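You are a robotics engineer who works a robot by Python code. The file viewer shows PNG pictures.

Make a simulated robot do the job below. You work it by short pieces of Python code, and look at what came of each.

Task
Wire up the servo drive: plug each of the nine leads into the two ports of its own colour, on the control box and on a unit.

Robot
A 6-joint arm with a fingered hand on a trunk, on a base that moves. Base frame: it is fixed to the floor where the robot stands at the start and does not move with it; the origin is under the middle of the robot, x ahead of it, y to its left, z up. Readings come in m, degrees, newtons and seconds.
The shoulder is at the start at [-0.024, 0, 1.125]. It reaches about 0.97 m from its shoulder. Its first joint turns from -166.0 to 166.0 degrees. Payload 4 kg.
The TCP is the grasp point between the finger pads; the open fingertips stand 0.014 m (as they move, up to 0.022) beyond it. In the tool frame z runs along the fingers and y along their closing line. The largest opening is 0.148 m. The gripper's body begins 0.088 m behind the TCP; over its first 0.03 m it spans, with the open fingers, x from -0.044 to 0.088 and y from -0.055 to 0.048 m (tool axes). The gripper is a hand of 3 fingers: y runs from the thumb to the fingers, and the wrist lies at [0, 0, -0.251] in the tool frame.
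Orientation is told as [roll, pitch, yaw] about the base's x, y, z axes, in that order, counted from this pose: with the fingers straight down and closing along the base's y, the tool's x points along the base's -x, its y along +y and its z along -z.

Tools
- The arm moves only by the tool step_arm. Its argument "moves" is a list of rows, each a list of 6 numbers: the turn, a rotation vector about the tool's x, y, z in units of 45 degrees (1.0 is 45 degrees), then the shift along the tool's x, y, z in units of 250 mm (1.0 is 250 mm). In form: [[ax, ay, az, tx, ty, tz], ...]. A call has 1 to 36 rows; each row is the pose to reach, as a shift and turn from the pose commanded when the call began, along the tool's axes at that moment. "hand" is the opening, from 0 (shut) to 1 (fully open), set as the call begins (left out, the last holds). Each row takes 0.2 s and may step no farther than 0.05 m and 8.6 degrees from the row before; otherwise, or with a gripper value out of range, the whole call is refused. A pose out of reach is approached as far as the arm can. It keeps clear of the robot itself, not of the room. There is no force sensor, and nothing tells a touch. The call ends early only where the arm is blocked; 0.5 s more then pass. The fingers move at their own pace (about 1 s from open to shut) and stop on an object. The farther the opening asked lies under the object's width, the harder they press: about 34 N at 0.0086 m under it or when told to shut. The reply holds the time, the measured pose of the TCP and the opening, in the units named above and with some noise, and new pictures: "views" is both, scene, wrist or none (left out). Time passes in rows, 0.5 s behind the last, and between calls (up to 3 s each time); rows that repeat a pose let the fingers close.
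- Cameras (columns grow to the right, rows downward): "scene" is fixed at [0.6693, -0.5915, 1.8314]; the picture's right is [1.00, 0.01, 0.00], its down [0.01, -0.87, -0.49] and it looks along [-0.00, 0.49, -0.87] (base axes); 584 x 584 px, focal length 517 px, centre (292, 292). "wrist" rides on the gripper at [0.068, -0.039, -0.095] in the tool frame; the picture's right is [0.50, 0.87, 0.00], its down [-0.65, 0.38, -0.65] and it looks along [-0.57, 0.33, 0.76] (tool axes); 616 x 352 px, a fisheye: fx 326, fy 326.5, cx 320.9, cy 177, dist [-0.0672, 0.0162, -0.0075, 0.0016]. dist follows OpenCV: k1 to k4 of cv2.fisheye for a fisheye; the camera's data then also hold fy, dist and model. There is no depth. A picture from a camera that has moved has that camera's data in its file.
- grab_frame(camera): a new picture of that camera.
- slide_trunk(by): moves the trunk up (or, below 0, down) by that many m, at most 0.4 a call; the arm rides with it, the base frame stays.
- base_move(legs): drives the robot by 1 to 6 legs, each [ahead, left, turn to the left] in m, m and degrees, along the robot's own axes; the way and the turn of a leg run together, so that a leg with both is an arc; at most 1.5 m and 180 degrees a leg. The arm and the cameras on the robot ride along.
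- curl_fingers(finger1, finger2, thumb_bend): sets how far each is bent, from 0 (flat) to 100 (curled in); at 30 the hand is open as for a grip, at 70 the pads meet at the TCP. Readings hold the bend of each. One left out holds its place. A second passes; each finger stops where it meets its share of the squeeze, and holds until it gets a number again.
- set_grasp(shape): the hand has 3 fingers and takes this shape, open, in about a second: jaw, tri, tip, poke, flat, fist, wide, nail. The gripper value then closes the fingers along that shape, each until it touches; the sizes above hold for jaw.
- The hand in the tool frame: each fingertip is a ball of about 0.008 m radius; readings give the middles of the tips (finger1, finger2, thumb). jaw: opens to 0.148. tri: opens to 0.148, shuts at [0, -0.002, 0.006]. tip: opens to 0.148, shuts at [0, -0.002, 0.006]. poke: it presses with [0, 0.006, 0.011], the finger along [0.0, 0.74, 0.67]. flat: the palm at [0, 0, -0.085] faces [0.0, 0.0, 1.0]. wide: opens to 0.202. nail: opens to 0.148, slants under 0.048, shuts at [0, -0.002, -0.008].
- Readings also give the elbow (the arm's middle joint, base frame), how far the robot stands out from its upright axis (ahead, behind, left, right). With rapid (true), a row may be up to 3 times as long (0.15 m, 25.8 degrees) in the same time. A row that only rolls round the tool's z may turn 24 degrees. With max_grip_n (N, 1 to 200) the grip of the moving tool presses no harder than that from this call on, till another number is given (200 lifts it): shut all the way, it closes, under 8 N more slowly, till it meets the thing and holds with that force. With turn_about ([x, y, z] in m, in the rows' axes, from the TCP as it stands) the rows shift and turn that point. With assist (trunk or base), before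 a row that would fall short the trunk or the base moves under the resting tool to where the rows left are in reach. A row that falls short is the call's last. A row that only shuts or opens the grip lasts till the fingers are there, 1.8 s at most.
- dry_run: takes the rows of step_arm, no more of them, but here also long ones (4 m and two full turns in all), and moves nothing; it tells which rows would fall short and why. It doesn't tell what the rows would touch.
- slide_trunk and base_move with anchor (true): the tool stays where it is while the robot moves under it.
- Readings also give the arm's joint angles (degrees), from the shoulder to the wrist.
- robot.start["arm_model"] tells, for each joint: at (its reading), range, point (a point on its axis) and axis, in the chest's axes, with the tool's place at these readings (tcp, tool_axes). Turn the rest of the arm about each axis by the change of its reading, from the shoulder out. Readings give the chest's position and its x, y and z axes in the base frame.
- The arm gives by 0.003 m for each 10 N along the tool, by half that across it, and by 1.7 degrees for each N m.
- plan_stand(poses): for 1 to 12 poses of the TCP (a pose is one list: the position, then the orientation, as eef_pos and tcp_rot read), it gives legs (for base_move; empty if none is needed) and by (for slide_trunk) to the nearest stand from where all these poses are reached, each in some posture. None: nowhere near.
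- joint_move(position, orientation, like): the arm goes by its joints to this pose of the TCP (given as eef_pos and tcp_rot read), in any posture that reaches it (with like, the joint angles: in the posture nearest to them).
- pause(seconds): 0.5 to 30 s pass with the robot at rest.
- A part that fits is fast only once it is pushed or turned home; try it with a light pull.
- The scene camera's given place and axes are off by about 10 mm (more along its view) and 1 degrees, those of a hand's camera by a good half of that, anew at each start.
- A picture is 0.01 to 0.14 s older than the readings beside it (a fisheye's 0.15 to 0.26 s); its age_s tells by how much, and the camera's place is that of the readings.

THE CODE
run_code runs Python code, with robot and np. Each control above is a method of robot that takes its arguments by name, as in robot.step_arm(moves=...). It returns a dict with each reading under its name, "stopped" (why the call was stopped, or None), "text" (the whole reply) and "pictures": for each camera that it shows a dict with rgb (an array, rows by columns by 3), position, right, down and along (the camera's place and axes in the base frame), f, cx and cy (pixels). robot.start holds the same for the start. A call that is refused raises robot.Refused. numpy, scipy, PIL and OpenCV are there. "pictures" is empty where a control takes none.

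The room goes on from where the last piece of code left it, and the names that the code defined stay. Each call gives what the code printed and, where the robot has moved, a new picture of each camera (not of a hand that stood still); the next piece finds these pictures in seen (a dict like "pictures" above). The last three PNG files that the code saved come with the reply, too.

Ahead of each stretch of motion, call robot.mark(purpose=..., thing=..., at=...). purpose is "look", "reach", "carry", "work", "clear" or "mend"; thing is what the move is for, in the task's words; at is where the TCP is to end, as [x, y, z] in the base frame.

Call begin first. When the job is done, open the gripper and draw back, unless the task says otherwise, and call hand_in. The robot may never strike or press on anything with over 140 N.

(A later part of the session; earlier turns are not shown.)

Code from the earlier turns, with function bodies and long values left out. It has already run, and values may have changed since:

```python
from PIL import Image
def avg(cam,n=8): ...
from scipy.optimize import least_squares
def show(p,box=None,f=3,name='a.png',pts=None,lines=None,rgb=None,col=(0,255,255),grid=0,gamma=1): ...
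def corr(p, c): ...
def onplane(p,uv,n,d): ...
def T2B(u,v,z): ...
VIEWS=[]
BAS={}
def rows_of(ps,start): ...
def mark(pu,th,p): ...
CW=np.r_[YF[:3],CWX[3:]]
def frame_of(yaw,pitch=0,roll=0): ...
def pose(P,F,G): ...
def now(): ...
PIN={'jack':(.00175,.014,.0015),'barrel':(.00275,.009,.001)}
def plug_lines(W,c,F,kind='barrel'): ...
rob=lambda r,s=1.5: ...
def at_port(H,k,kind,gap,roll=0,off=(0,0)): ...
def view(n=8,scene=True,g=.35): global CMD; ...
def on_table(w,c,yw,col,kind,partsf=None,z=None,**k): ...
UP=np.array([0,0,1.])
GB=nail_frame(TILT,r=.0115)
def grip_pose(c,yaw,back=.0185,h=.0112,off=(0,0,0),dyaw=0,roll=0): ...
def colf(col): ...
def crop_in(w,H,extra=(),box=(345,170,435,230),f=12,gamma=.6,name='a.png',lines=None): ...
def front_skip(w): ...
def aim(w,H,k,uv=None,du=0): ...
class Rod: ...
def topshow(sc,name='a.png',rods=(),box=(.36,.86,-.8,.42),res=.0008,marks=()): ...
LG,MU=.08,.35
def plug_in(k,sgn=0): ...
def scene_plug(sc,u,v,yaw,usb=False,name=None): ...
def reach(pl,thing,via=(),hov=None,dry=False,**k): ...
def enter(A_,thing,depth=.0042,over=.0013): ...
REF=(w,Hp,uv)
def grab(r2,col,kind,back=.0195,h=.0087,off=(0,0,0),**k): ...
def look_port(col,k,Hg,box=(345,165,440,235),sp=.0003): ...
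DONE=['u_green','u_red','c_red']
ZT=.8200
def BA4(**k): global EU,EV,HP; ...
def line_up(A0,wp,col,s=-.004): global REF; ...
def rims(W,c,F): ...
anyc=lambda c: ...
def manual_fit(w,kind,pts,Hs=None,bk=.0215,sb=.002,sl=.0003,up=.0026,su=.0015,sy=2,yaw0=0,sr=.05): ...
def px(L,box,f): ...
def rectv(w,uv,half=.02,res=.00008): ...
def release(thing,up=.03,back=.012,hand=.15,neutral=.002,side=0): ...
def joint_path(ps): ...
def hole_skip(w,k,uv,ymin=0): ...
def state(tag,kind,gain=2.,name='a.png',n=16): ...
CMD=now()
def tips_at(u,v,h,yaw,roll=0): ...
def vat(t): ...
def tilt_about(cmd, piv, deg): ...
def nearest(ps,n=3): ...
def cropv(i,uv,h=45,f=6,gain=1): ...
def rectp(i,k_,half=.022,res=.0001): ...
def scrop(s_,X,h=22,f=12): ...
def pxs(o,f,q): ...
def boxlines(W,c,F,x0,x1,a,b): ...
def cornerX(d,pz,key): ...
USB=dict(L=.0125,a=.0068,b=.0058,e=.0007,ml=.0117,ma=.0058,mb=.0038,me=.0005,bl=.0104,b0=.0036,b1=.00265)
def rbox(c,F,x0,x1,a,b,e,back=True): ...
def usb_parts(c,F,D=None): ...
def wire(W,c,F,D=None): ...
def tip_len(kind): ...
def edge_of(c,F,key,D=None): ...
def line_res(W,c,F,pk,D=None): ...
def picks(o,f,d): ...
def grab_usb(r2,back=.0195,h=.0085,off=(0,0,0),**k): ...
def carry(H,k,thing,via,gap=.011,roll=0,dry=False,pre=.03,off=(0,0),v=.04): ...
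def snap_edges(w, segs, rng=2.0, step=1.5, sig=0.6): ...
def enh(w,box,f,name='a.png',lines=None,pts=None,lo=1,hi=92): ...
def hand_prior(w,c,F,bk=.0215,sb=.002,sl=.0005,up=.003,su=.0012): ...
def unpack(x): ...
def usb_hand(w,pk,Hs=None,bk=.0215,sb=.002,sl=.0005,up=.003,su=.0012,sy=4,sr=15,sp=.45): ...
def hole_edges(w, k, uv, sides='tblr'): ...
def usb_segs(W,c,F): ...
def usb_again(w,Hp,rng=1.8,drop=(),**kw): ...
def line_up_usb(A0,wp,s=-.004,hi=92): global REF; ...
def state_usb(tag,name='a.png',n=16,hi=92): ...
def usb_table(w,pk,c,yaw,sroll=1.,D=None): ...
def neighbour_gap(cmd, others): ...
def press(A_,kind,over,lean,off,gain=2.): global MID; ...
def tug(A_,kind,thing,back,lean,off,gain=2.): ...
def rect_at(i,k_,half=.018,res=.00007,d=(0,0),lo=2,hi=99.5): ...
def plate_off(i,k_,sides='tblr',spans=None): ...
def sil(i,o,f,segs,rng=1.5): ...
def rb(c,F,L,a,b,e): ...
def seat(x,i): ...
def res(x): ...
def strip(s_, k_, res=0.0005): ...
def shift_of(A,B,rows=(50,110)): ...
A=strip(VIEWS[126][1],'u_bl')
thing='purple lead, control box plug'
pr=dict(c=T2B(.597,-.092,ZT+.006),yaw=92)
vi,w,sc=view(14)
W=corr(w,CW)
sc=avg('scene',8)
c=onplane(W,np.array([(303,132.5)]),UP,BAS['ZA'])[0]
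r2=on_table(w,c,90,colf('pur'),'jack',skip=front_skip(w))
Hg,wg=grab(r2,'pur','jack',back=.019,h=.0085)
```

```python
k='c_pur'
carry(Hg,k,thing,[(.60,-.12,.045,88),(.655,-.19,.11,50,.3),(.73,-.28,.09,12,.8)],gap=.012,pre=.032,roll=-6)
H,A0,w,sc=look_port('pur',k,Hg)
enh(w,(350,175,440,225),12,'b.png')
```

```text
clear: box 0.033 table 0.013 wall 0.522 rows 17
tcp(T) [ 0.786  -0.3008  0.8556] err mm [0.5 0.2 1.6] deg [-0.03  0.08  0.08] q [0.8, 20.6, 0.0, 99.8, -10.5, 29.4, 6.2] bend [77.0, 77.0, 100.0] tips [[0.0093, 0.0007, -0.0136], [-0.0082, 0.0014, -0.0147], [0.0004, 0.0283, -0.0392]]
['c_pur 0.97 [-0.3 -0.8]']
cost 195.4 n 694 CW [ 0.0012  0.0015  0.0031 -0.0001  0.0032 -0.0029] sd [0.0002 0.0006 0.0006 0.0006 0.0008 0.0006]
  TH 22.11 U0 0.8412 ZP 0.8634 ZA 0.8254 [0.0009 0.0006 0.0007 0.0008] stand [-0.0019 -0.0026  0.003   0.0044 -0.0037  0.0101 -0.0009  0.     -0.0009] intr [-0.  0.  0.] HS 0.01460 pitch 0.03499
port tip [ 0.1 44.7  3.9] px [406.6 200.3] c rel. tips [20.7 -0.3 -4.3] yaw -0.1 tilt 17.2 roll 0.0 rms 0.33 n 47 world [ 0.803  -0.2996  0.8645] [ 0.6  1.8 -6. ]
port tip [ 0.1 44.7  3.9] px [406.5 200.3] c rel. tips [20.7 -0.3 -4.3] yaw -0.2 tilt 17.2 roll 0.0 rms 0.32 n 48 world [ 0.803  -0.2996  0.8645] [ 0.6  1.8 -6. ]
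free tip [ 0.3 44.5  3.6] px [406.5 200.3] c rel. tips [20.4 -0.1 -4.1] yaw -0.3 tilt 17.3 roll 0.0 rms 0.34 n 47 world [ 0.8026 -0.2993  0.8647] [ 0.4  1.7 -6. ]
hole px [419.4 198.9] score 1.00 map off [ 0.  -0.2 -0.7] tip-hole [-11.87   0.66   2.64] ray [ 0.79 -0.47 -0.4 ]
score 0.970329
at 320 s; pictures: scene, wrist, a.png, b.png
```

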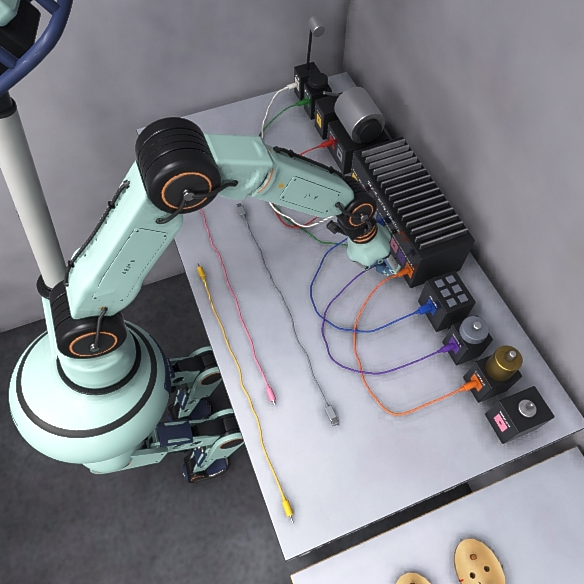

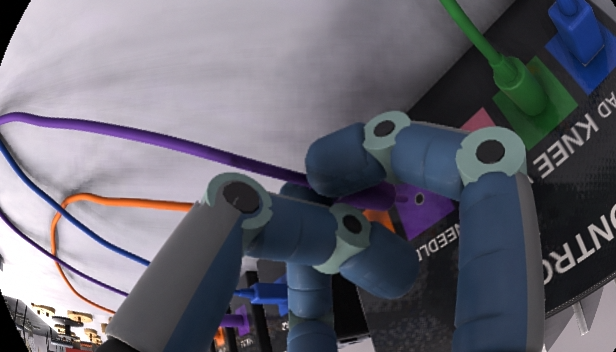

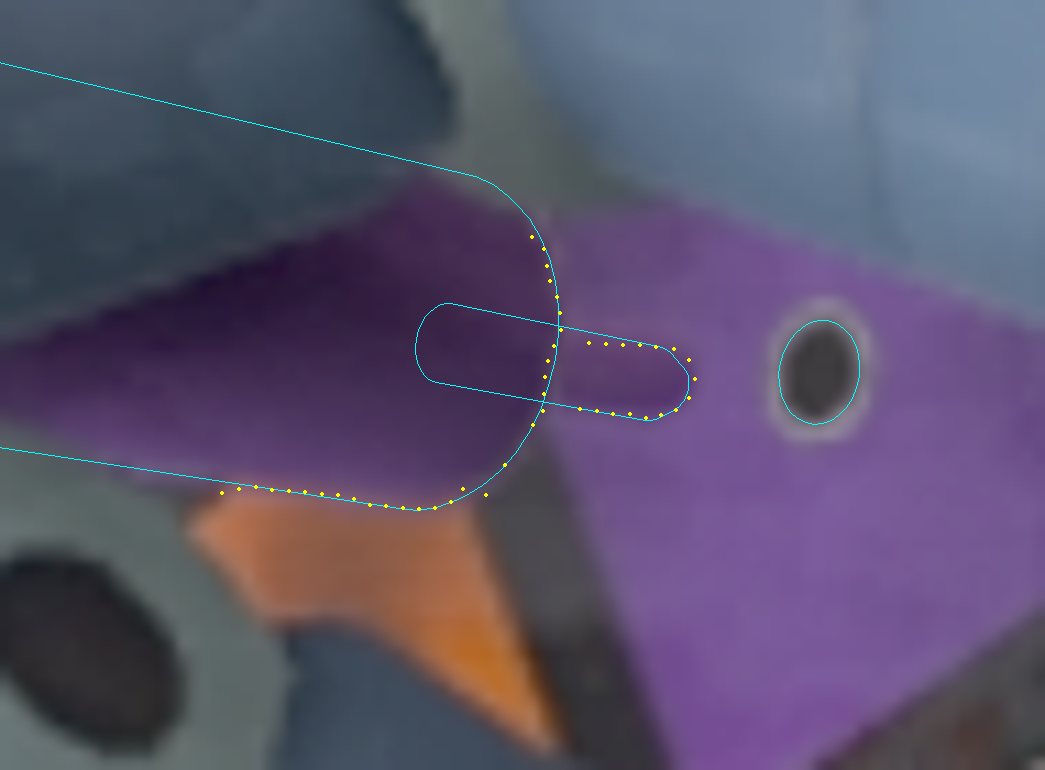

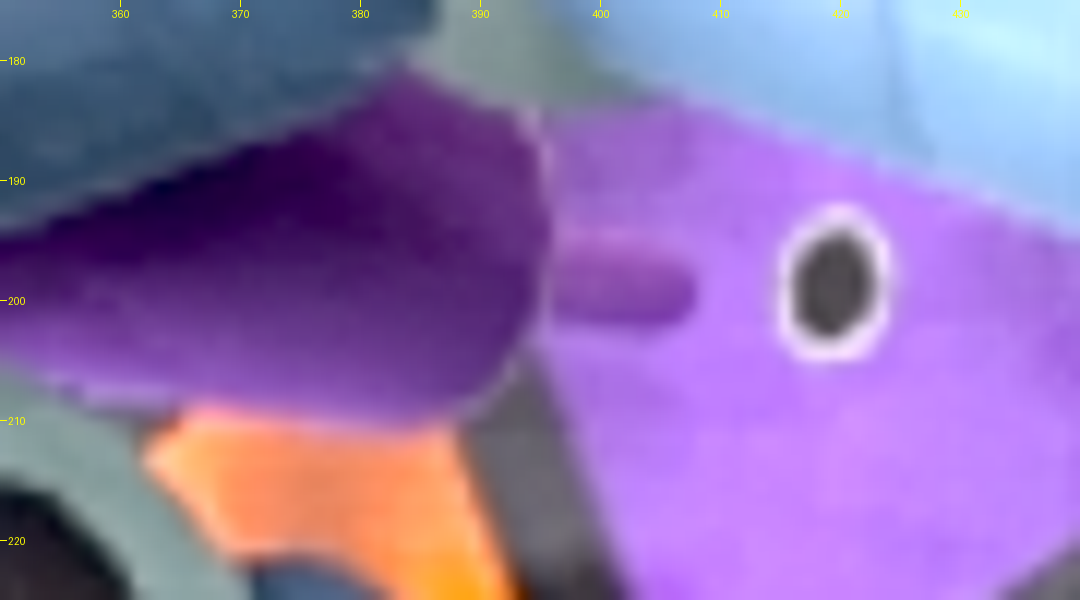

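```python
w_side=w; A1,H2=line_up(A0,w,'pur'); enh(REF[0],(370,180,430,220),16,'b.png')
Image.fromarray(np.hstack([np.array(enh(w_side,(225,270,295,345),8,None,hi=99)),np.array(enh(w_side,(540,10,615,85),8,None,hi=99))])).save('c.png')
```

```text
tcp(T) [ 0.7937 -0.2996  0.8547] err mm [-0.4 -0.3 -0.1] deg [ 0.05 -0.26 -0.01] q [0.6, 22.2, 0.0, 96.6, -9.9, 32.6, 5.9] bend [77.0, 77.0, 100.0] tips [[0.0093, 0.0007, -0.0136], [-0.0082, 0.0014, -0.0147], [0.0004, 0.0283, -0.0392]]
track 0.95 [-0.09  0.36] [408.34 200.71]
port tip [-0.3 44.8  3.9] px [406.1 200.8] c rel. tips [20.8 -0.2 -4.3] yaw -0.7 tilt 17.3 roll -0.0 rms 0.32 n 37 world [ 0.8113 -0.2986  0.8643] [-0.6  0.2 -5.9]
hole px [408.3 200.7] score 1.00 map off [ 0.  -0.3 -0.3] tip-hole [-3.62  1.6   1.31] ray [ 0.75 -0.5  -0.43]
tip px before [[406.5 200.3]]
at 322 s; pictures: scene, wrist, a.png, b.png, c.png
```

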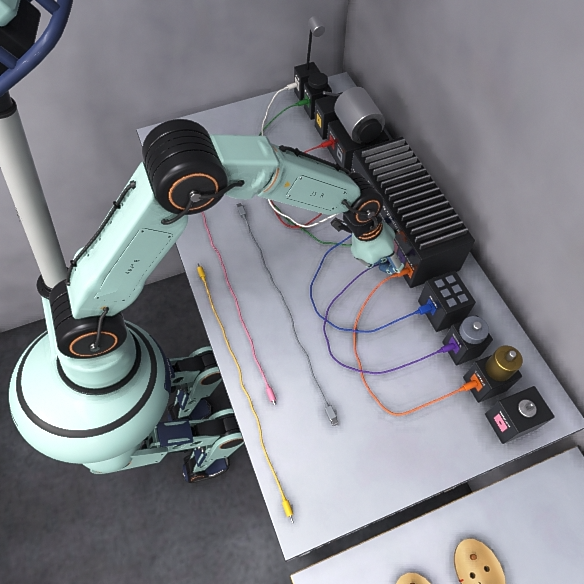

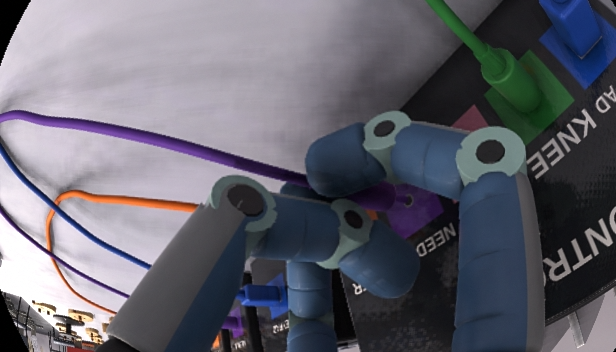

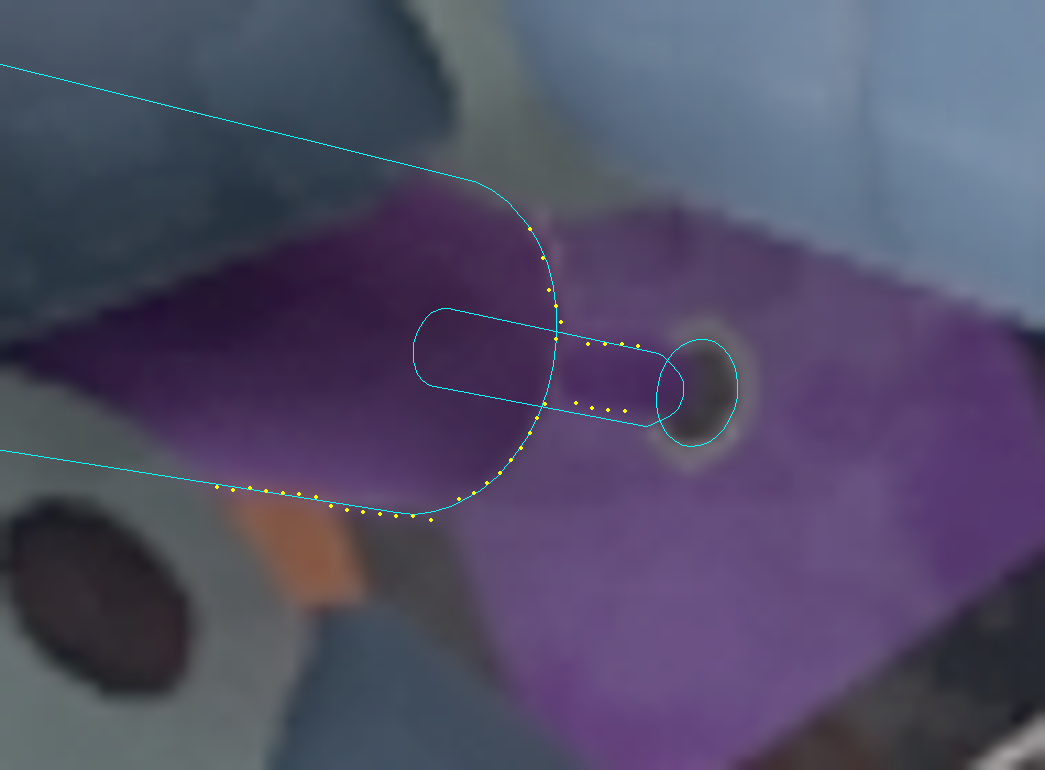

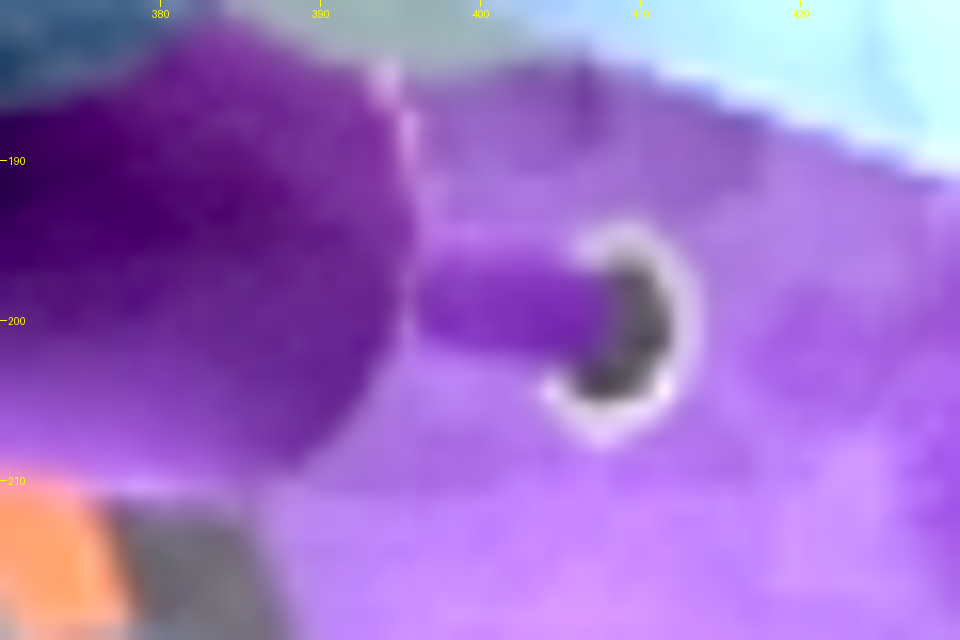

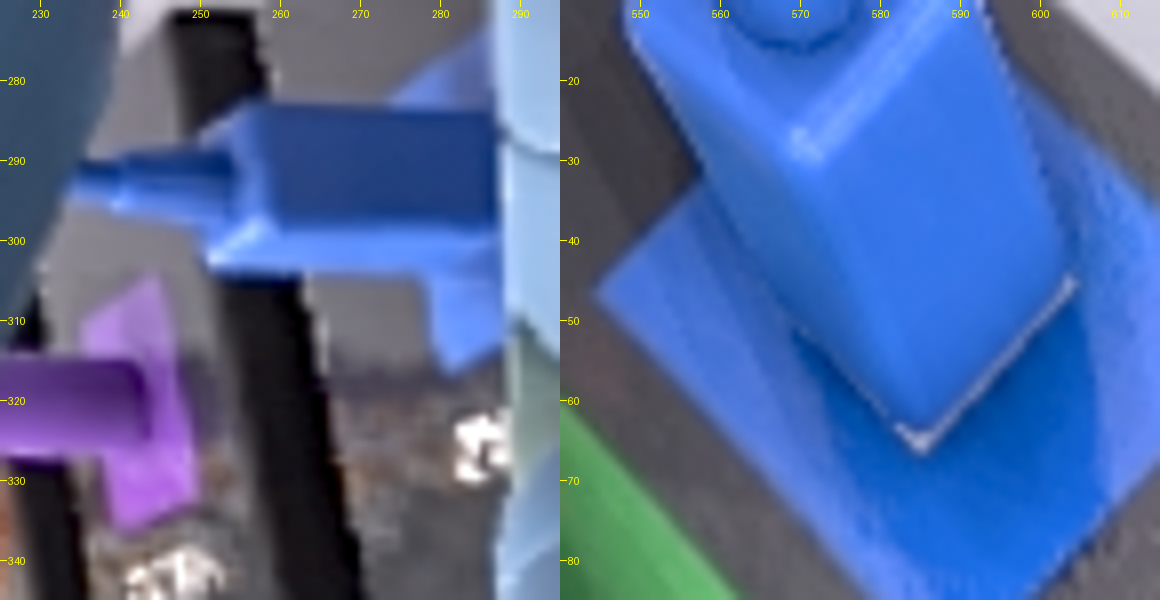

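```python
w1=REF[0]; Image.fromarray(np.array(enh(w1,(235,270,300,325),14,None,hi=99))).save('b.png')
A1=aim(w1,A0['H'],k,REF[2]-np.array([.3,-.8]))
enter(A1,thing,depth=.0058); w,sc,uv=state('entered','jack',2.2); print(neighbour_gap(now(),['c_or']))
```

```text
hole px [408.  201.5] score 1.00 map off [ 0.  -0.6 -0.1] tip-hole [-3.62  1.91  1.08] ray [ 0.75 -0.5  -0.43]
tcp(T) [ 0.8016 -0.302   0.8531] err mm [-2.1 -0.6 -0.7] deg [0.29 0.01 0.07] q [0.9, 23.6, 0.0, 94.2, -8.9, 34.0, 4.7] bend [77.0, 77.0, 100.0] tips [[0.0086, -0.0004, -0.0149], [-0.0083, -0.0003, -0.0151], [0.0004, 0.0283, -0.0392]]
track 0.91 [-0.13 -0.16] [401.27 199.33]
entered flush centre rel. tips [31.3  0.3 -4.4]
{'c_or': (np.float64(2.7), [-0.034, 0.02, -0.02])}
at 323 s; pictures: scene, wrist, b.png, a.png
```

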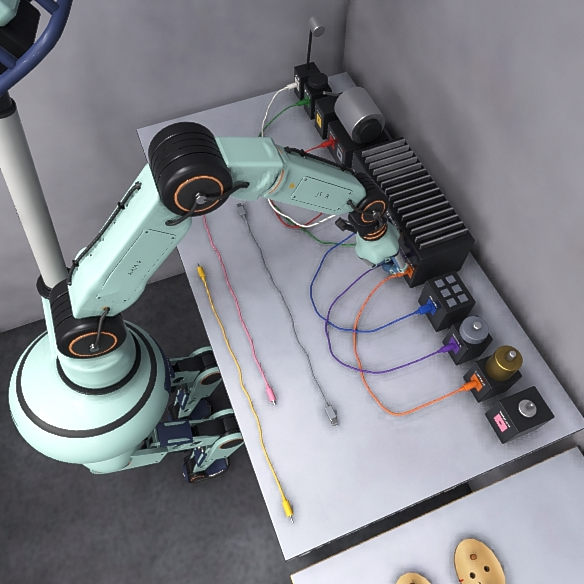

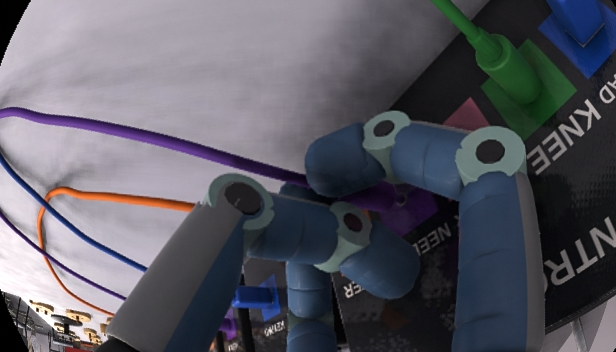

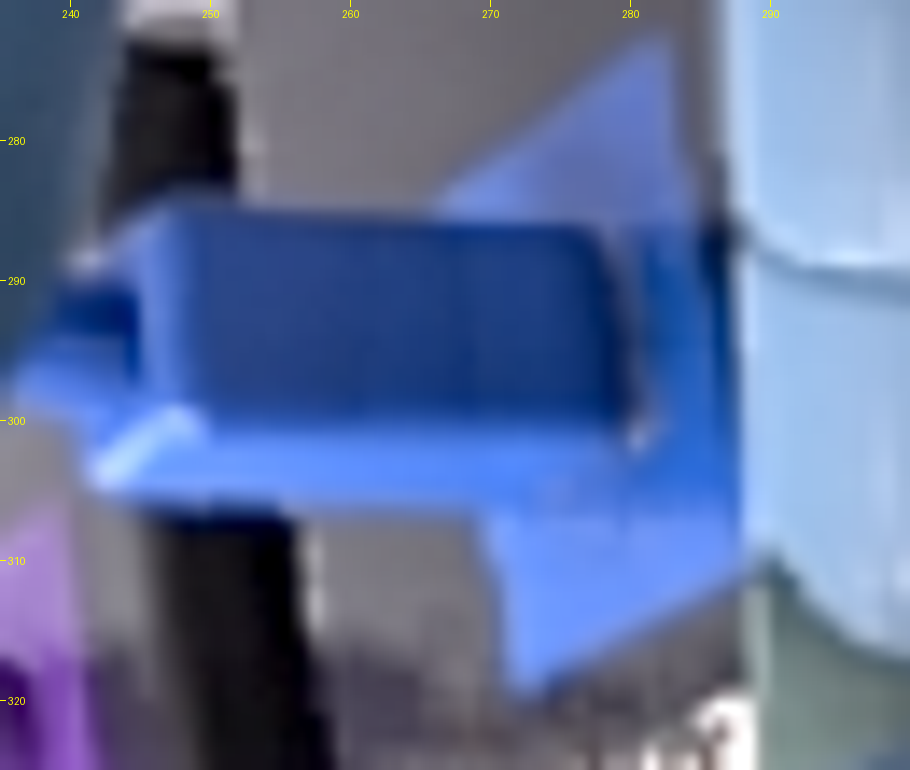

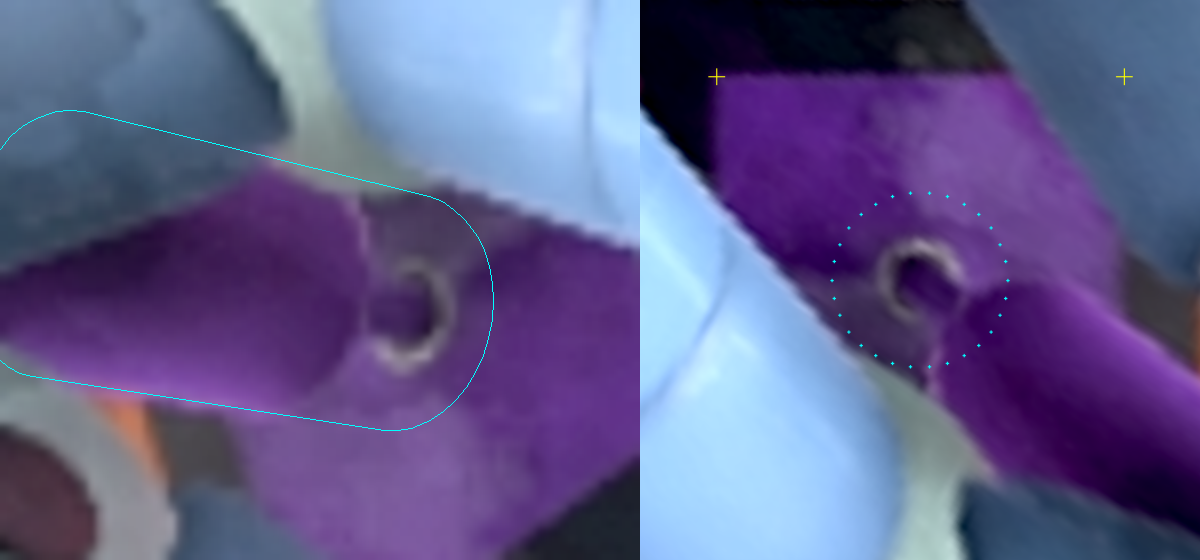

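```python
off=(.0008,0); w,sc,uv=press(A1,'jack',.0095,7,off,2.4); print(neighbour_gap(now(),['c_or']))
```

```text
tcp(T) [ 0.8172 -0.3011  0.8536] err mm [-5.  -0.7 -1.1] deg [-0.    0.51  0.02] q [0.7, 23.2, 0.0, 96.9, -12.4, 25.5, 8.8] bend [78.0, 78.0, 100.0] tips [[0.009, -0.0026, -0.015], [-0.0077, -0.0032, -0.0155], [0.0004, 0.0283, -0.0392]]
track 0.88 [-0.69 -0.09] [372.01 189.82]
pressed flush centre rel. tips [19.7 -1.7 -3.3]
[([0.034, 0.02, -0.02, 0.009], 'gap 0.0043 h 0.047'), ([0.0, 0.028, -0.039, 0.009], 'gap 0.0047 h 0.071')]
{'c_or': (np.float64(3.2), [-0.017, 0.01, -0.008])}
at 325 s; pictures: scene, wrist, a.png
```

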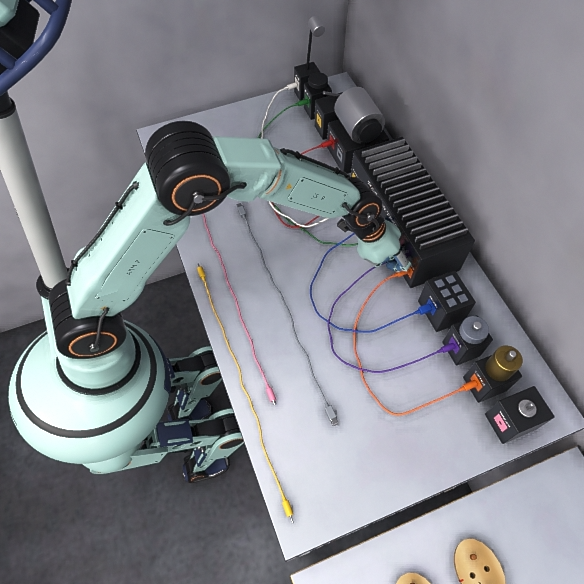

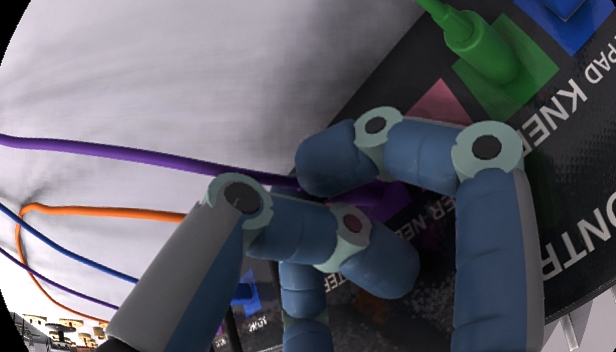

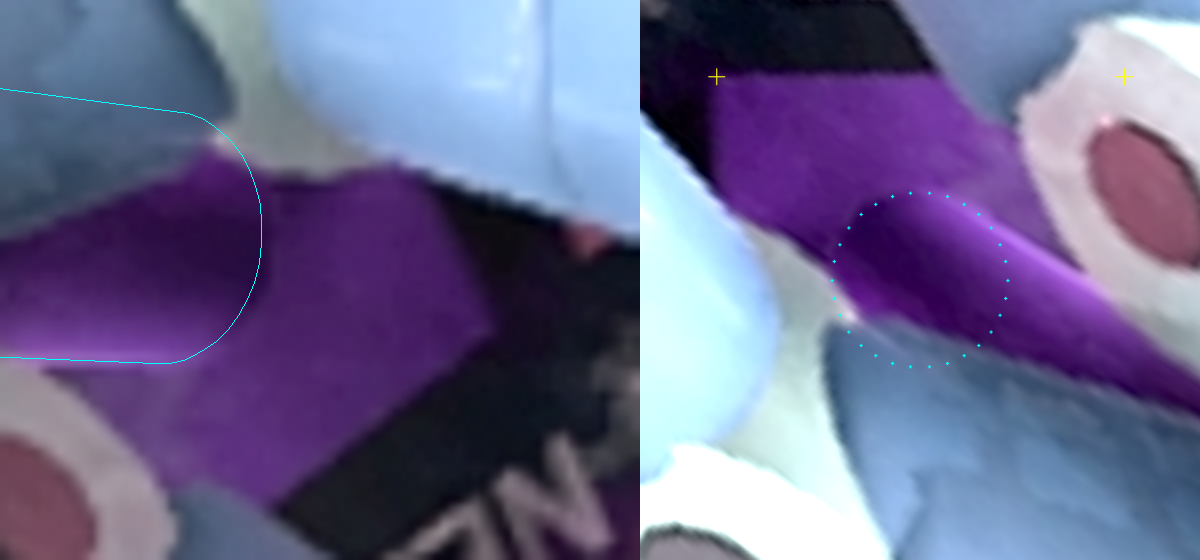

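```python
w,sc,uv=tug(A1,'jack',thing,.0005,7,off,2.4)
sc=avg('scene',12); topshow(sc,'c.png',res=.001)
```

```text
tcp(T) [ 0.8117 -0.3007  0.8539] err mm [-0.6 -0.2 -0.8] deg [0.05 0.29 0.01] q [0.7, 22.4, 0.0, 98.4, -12.7, 24.6, 9.1] bend [77.0, 77.0, 100.0] tips [[0.0082, 0.0, -0.0153], [-0.0085, -0.0005, -0.0146], [0.0004, 0.0283, -0.0392]]
track 0.89 [-1.15 -0.3 ] [379.4  190.51]
pulled flush centre rel. tips [22.7 -1.8 -4.7]
at 327 s; pictures: scene, wrist, a.png, c.png
```

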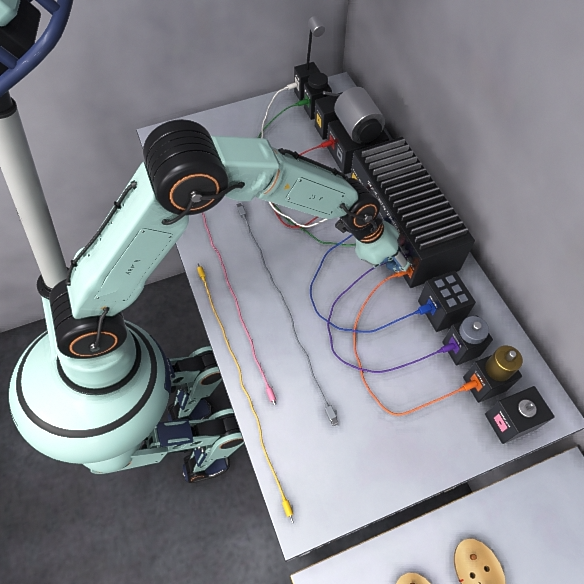

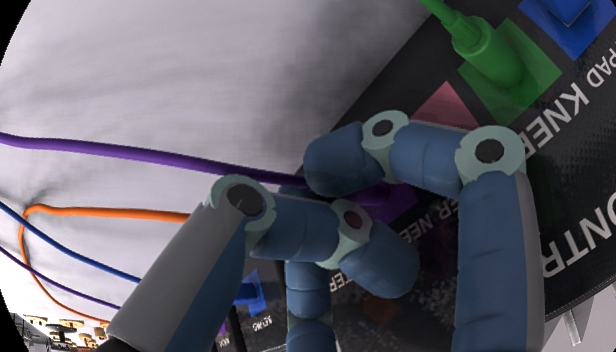

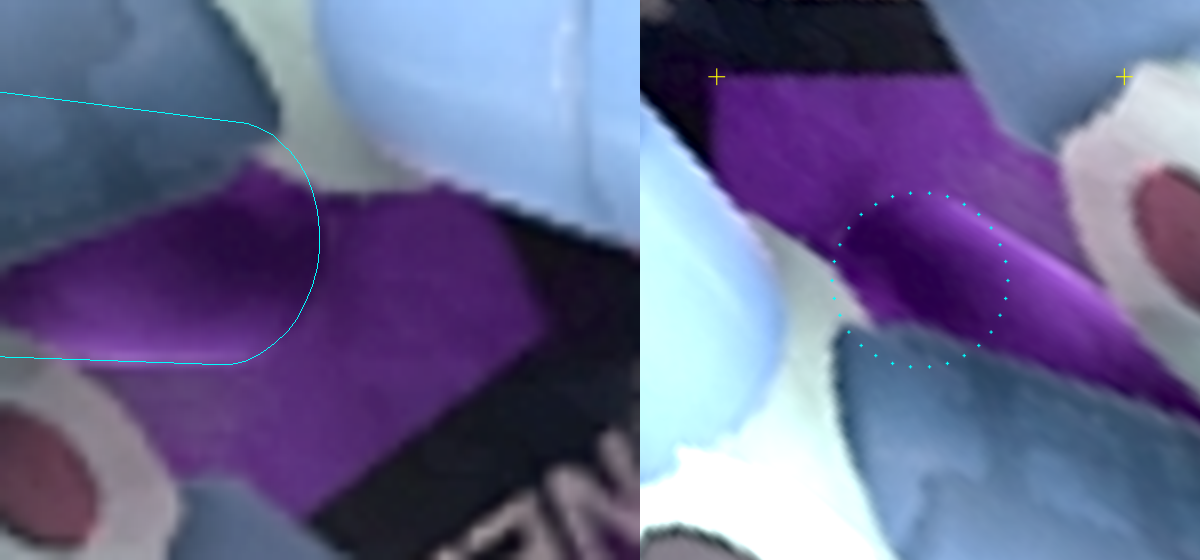

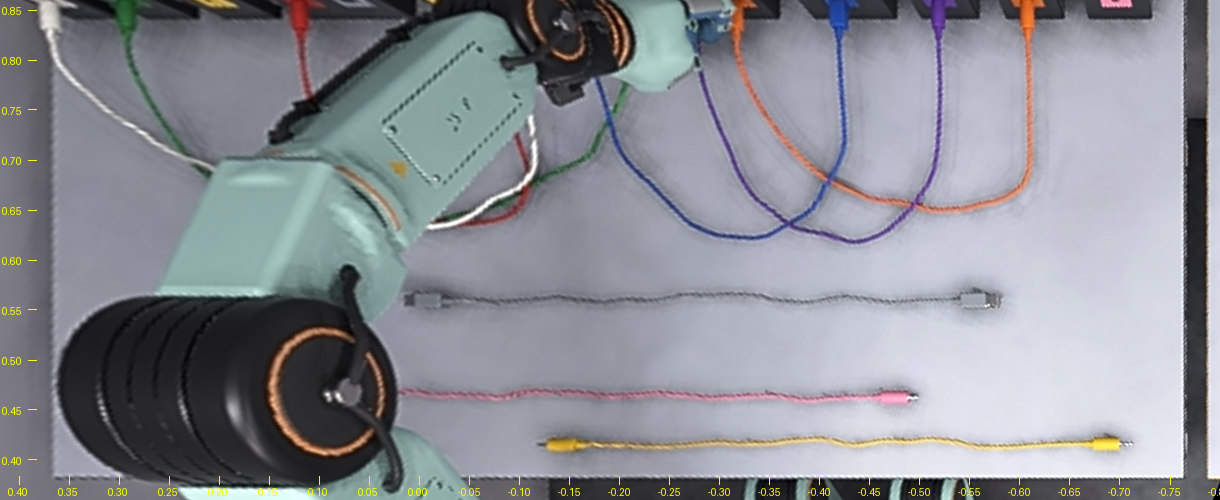

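```python
w,sc_,uv=tug(A1,'jack',thing,.003,7,off,2.4)
pr=scene_plug(sc,.561,-.009,90,usb=True)
grey=np.array([(.561,.004,.006),(.561,-.03,.006),(.56,-.1,.002),(.559,-.2,.002),(.566,-.3,.002),(.56,-.38,.002),(.561,-.47,.002),(.561,-.535,.006),(.561,-.567,.006)])
viaG=[(.565,0,.04,88),(.61,.025,.09,62),(.69,.04,.10,25),(.755,.037,.068,5)]
rd=Rod(grey,LG,MU); rd.carry(0,viaG+plug_in('u_grey')); d=rd.x[-1]-rd.x[-3]; y_=np.degrees(np.arctan2(d[1],d[0])); print(rd.x[-1].round(3),y_); rods=[(rd.x.copy(),(255,0,0))]
q=rd.x[-1]; rd.carry(1,[(q[0]+.005,q[1]+.015,.045,y_),(.65,-.24,.11,-50),(.73,-.175,.095,-12)]+plug_in('c_grey')); rods.append((rd.x.copy(),(0,255,255)))
topshow(VIEWS[140][1],'b.png',rods,res=.001)
```

```text
tcp(T) [ 0.8114 -0.3019  0.854 ] err mm [ 1.7 -1.4 -0.7] deg [0.07 0.47 0.05] q [0.8, 22.2, 0.0, 98.6, -12.7, 24.6, 9.0] bend [76.0, 76.0, 100.0] tips [[0.0084, 0.0009, -0.0136], [-0.0074, 0.0012, -0.0135], [0.0004, 0.0283, -0.0392]]
track 0.90 [-1.23 -0.19] [381.6  189.32]
pulled flush centre rel. tips [21.2 -1.3 -3.8]
scene plug [5.648e-01 4.000e-04] yaw 101.0 ncc 0.64
[ 0.562 -0.412  0.006] -100.91817478361925
at 328 s; pictures: scene, wrist, a.png, b.png
```

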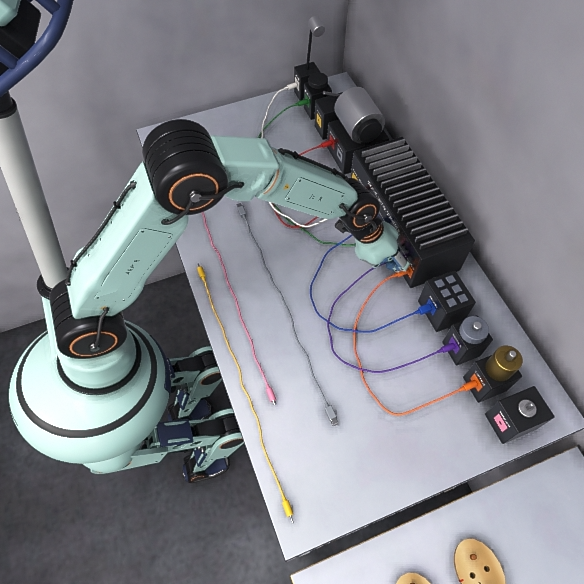

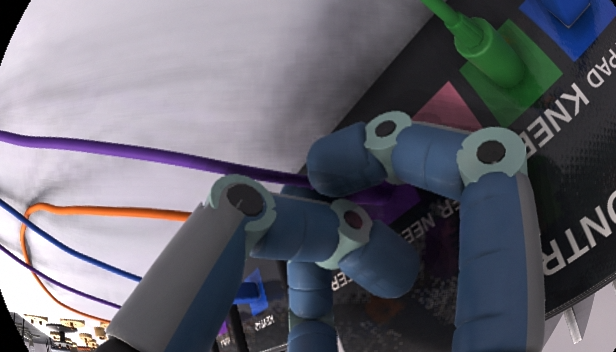

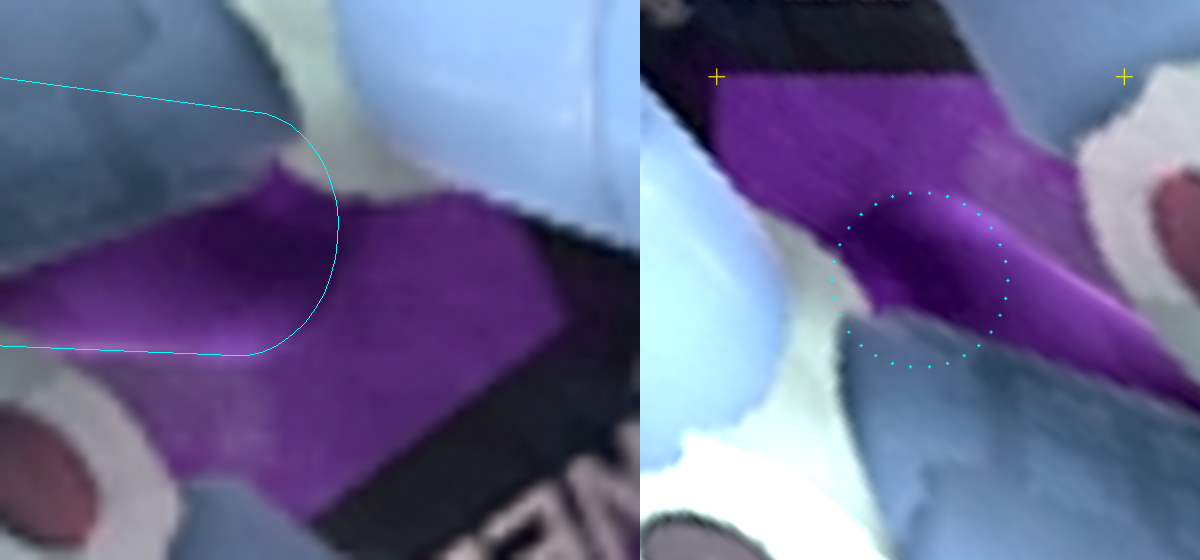

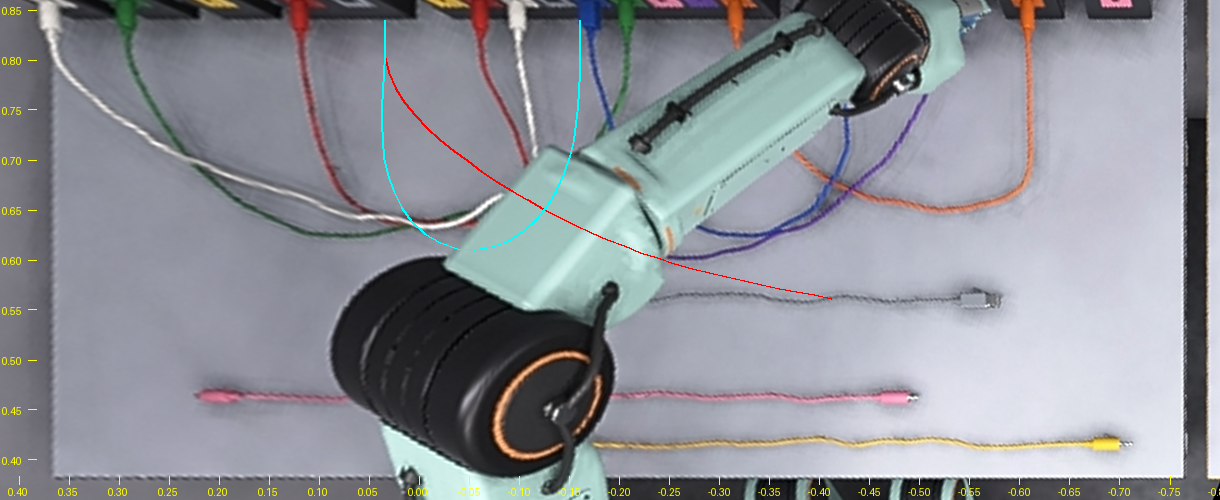

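```python
DONE.append('c_pur')
release(thing)
thing='grey lead, encoder plug'; pr=dict(c=T2B(.561,-.009,ZT+.006),yaw=90); HOV2=(.008,.011,.036)
reach(pr,thing,via=[pose(T2B(.725,-.27,.94),frame_of(18),GB),pose(T2B(.59,-.11,.935),frame_of(72),GB)],back=.0195,h=.0089,hov=HOV2)
vi,w,sc=view(24); W=corr(w,CW); enh(w,(250,100,360,175),10,'a.png',lines=wire(W,pr['c'],frame_of(90)),hi=99); enh(w,(250,100,360,175),10,'b.png',hi=99)
```

```text
clear: box 0.032 table 0.038 wall 0.414 rows 16
tcp(T) [ 0.5488 -0.0225  0.8567] err mm [-1.2  0.2  0.9] deg [-0.02  0.19 -0.14] q [-23.6, 7.4, 0.0, 125.5, 34.7, 31.8, -96.0] bend [69.0, 69.0, 95.0] tips [[0.0168, 0.01, -0.0079], [-0.0171, 0.0107, -0.0087], [0.0001, 0.0239, -0.0333]]
at 334 s; pictures: scene, wrist, a.png, b.png
```

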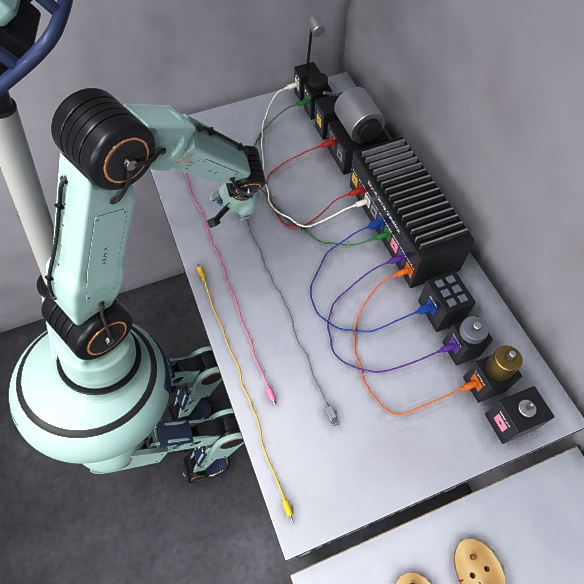

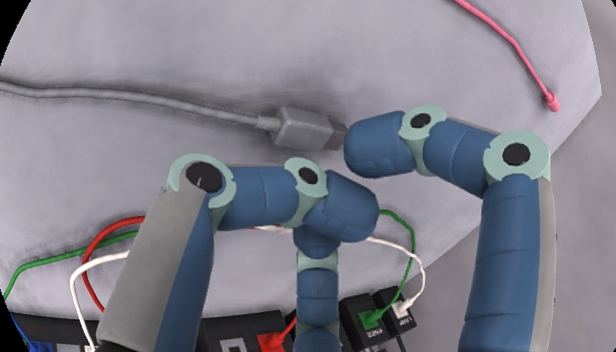

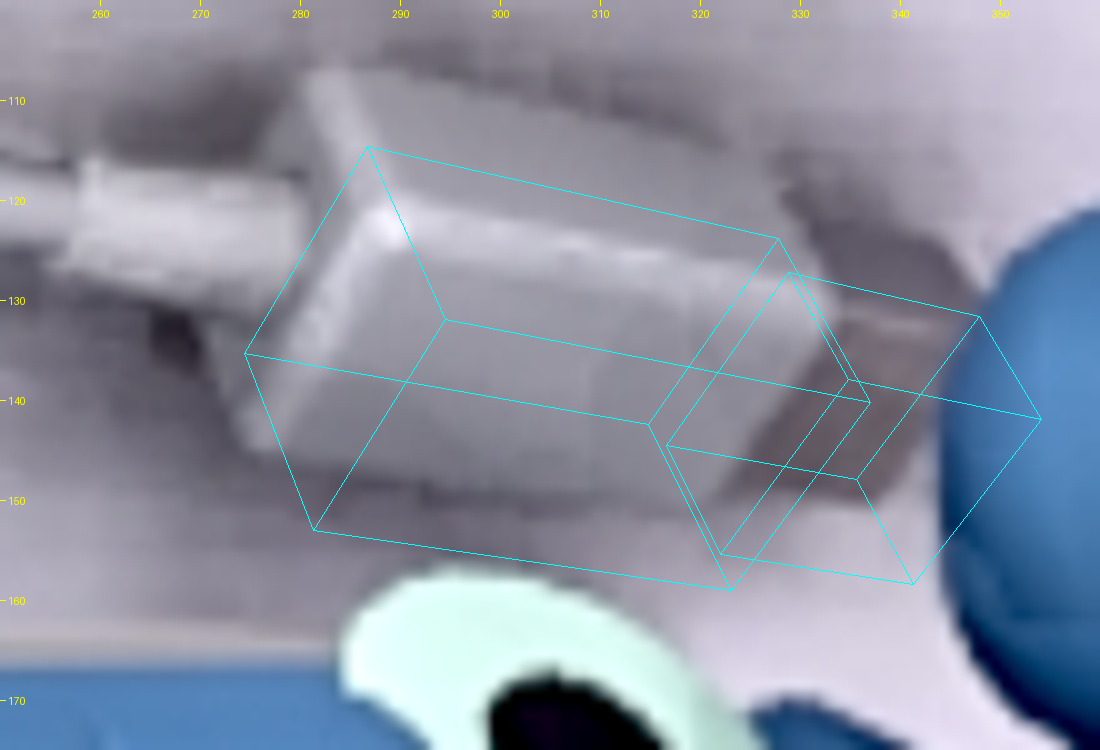

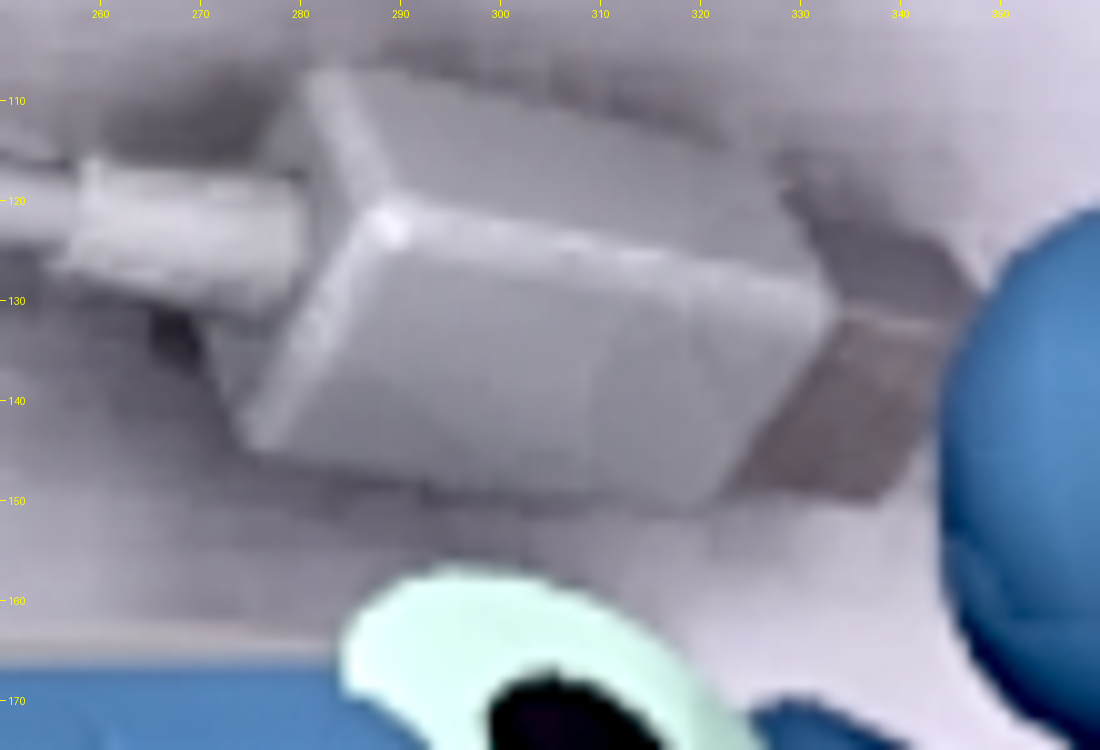

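```python
sg=picks((250,100),10,{'bx+-':[(380,72),(700,140)],'b-y-':[(298,95),(262,155)],'b--z':[(205,345),(238,425)],'bx-+':[(290,455),(680,515)],'b+y+':[(820,340),(725,480)],'b++z':[(785,200),(822,275)],'m+y+':[(922,415),(885,485)],'mx-+':[(745,488),(860,502)],'mx+-':[(830,215),(920,235)],'m++z':[(950,250),(975,290)]})
pk=snap_edges(w,sg,rng=1.5); pk.update(picks((250,100),10,{'bx++':[(430,224),(600,255),(780,290)],'b-y+':[(360,255),(320,325),(275,410)],'b-+z':[(325,95),(365,175)],'mx++':[(860,316),(930,326)]}))
r2=usb_table(w,pk,T2B(.557,-.012,ZT+.006),90)
keys=['L','a','b','ml','ma','mb']; d0=np.array([USB[k_] for k_ in keys])
def res(x):
    D=dict(USB); D.update(zip(keys,d0+x[:6])); return np.r_[rob(line_res(W,np.r_[r2['c'][:2]+x[6:8],ZT+D['b']],frame_of(r2['yaw']+x[8]*1000),pk,D)/.4,1.5),x[:6]/.001]
o=least_squares(res,np.zeros(9),x_scale=.001); D=dict(USB); D.update(zip(keys,d0+o.x[:6])); print({k_:round(D[k_]*1000,2) for k_ in keys},o.x[6:].round(4),2*o.cost,len(o.fun))
c=np.r_[r2['c'][:2]+o.x[6:8],ZT+D['b']]; F=frame_of(r2['yaw']+o.x[8]*1000)
enh(w,(250,100,360,175),10,'a.png',lines=wire(W,c,F,D),pts=[q for Q in pk.values() for q in Q],hi=99)
```

```text
box plug [ 0.5568 -0.014   0.8259] yaw 89.8 roll 0.7 cost 135.5 [ 0.3  0.7  0.4  0.7  0.5  0.5  0.6  0.3  0.8  0.6  0.7  1.   0.4  0.6
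  0.1 -1.1  0.2  0.3  0.2 -1.5 -1.6 -1.6 -1.2 -0.8 -1.2 -1.1 -1.1 -1.3
 -1.2 -1.2 -1.6 -1.3 -0.9 -0.6 -0.4  0.   0.4 -1.6 -1.8 -1.6 -1.4 -0.5
 -0.9 -0.9 -1.  -0.9 -0.9 -1.1 -1.   1.5  2.   2.   1.6  1.2  0.4  0.4
 -0.4 -0.  -0.3 -0.4 -0.1 -0.4 -0.   0.4  0.3  0.2 -0.3 -0.1  0.2  1.2
  1.7  2.   0.8  0.5 -0.1 -0.5  0.  -0.6 -0. ]
{'L': np.float64(12.34), 'a': np.float64(7.06), 'b': np.float64(5.73), 'ml': np.float64(11.51), 'ma': np.float64(6.07), 'mb': np.float64(3.88)} [0.0001 0.0005 0.0004] 46.842208396252396 85
at 334 s; pictures: a.png
```

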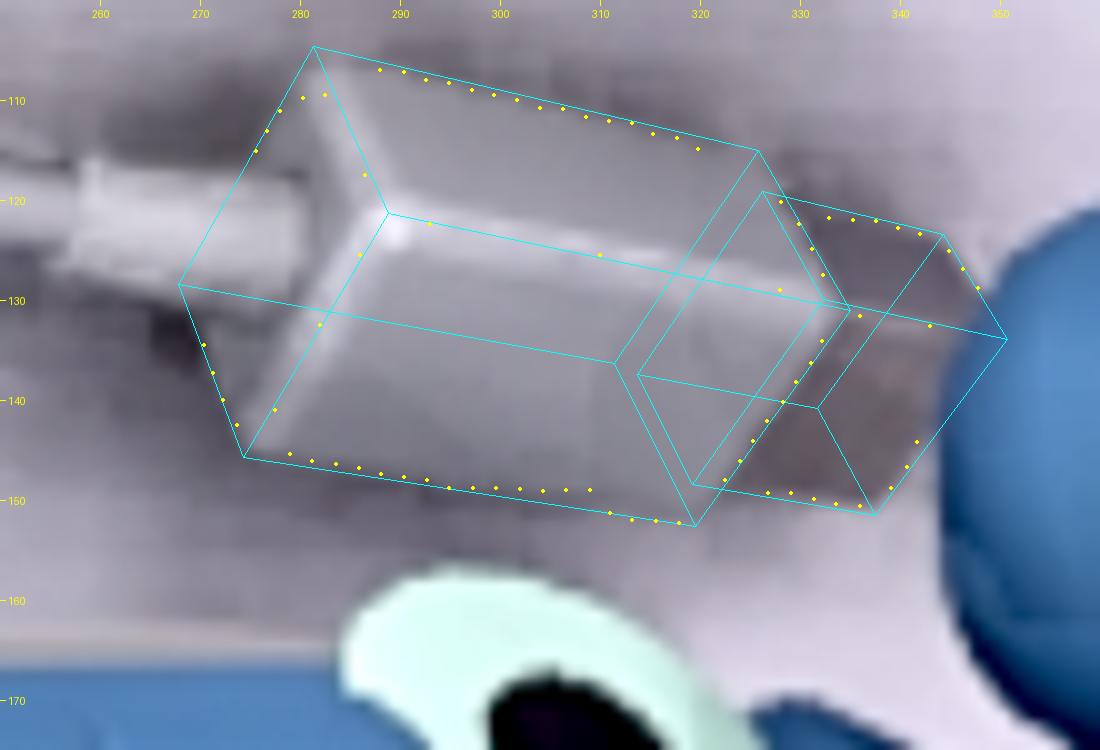

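```python
USB.update({k_:float(D[k_]) for k_ in keys}); PIN['usb']=(.005,USB['ml'],.0005); r2=dict(c=c,F=F,yaw=r2['yaw']+o.x[8]*1000)
mark('reach',thing,grip_pose(r2['c'],r2['yaw'],back=.0195,h=.0082)[0])
wg=grab_usb(r2,h=.0082,roll=2,back=.0195)
enh(wg,(330,165,425,225),12,'a.png',hi=97)
```

```text
[[0.5404, -0.03, 0.0109], [0.5743, -0.0295, 0.0108]]
before [[-16.3, 16.8, 5.1], [-15.9, -17.1, 5.0]]
tcp(T) [ 0.557  -0.0365  0.8192] err mm [ 0.1 -1.2  0.2] deg [ 0.08 -0.21  0.03] q [-20.3, 12.9, 0.0, 125.1, 40.1, 30.9, -104.9] bend [77.0, 74.0, 100.0] tips [[0.0072, -0.0007, -0.0146], [-0.0083, 0.0043, -0.0088], [-0.0007, 0.0277, -0.0384]]
at 337 s; pictures: scene, wrist, a.png
```

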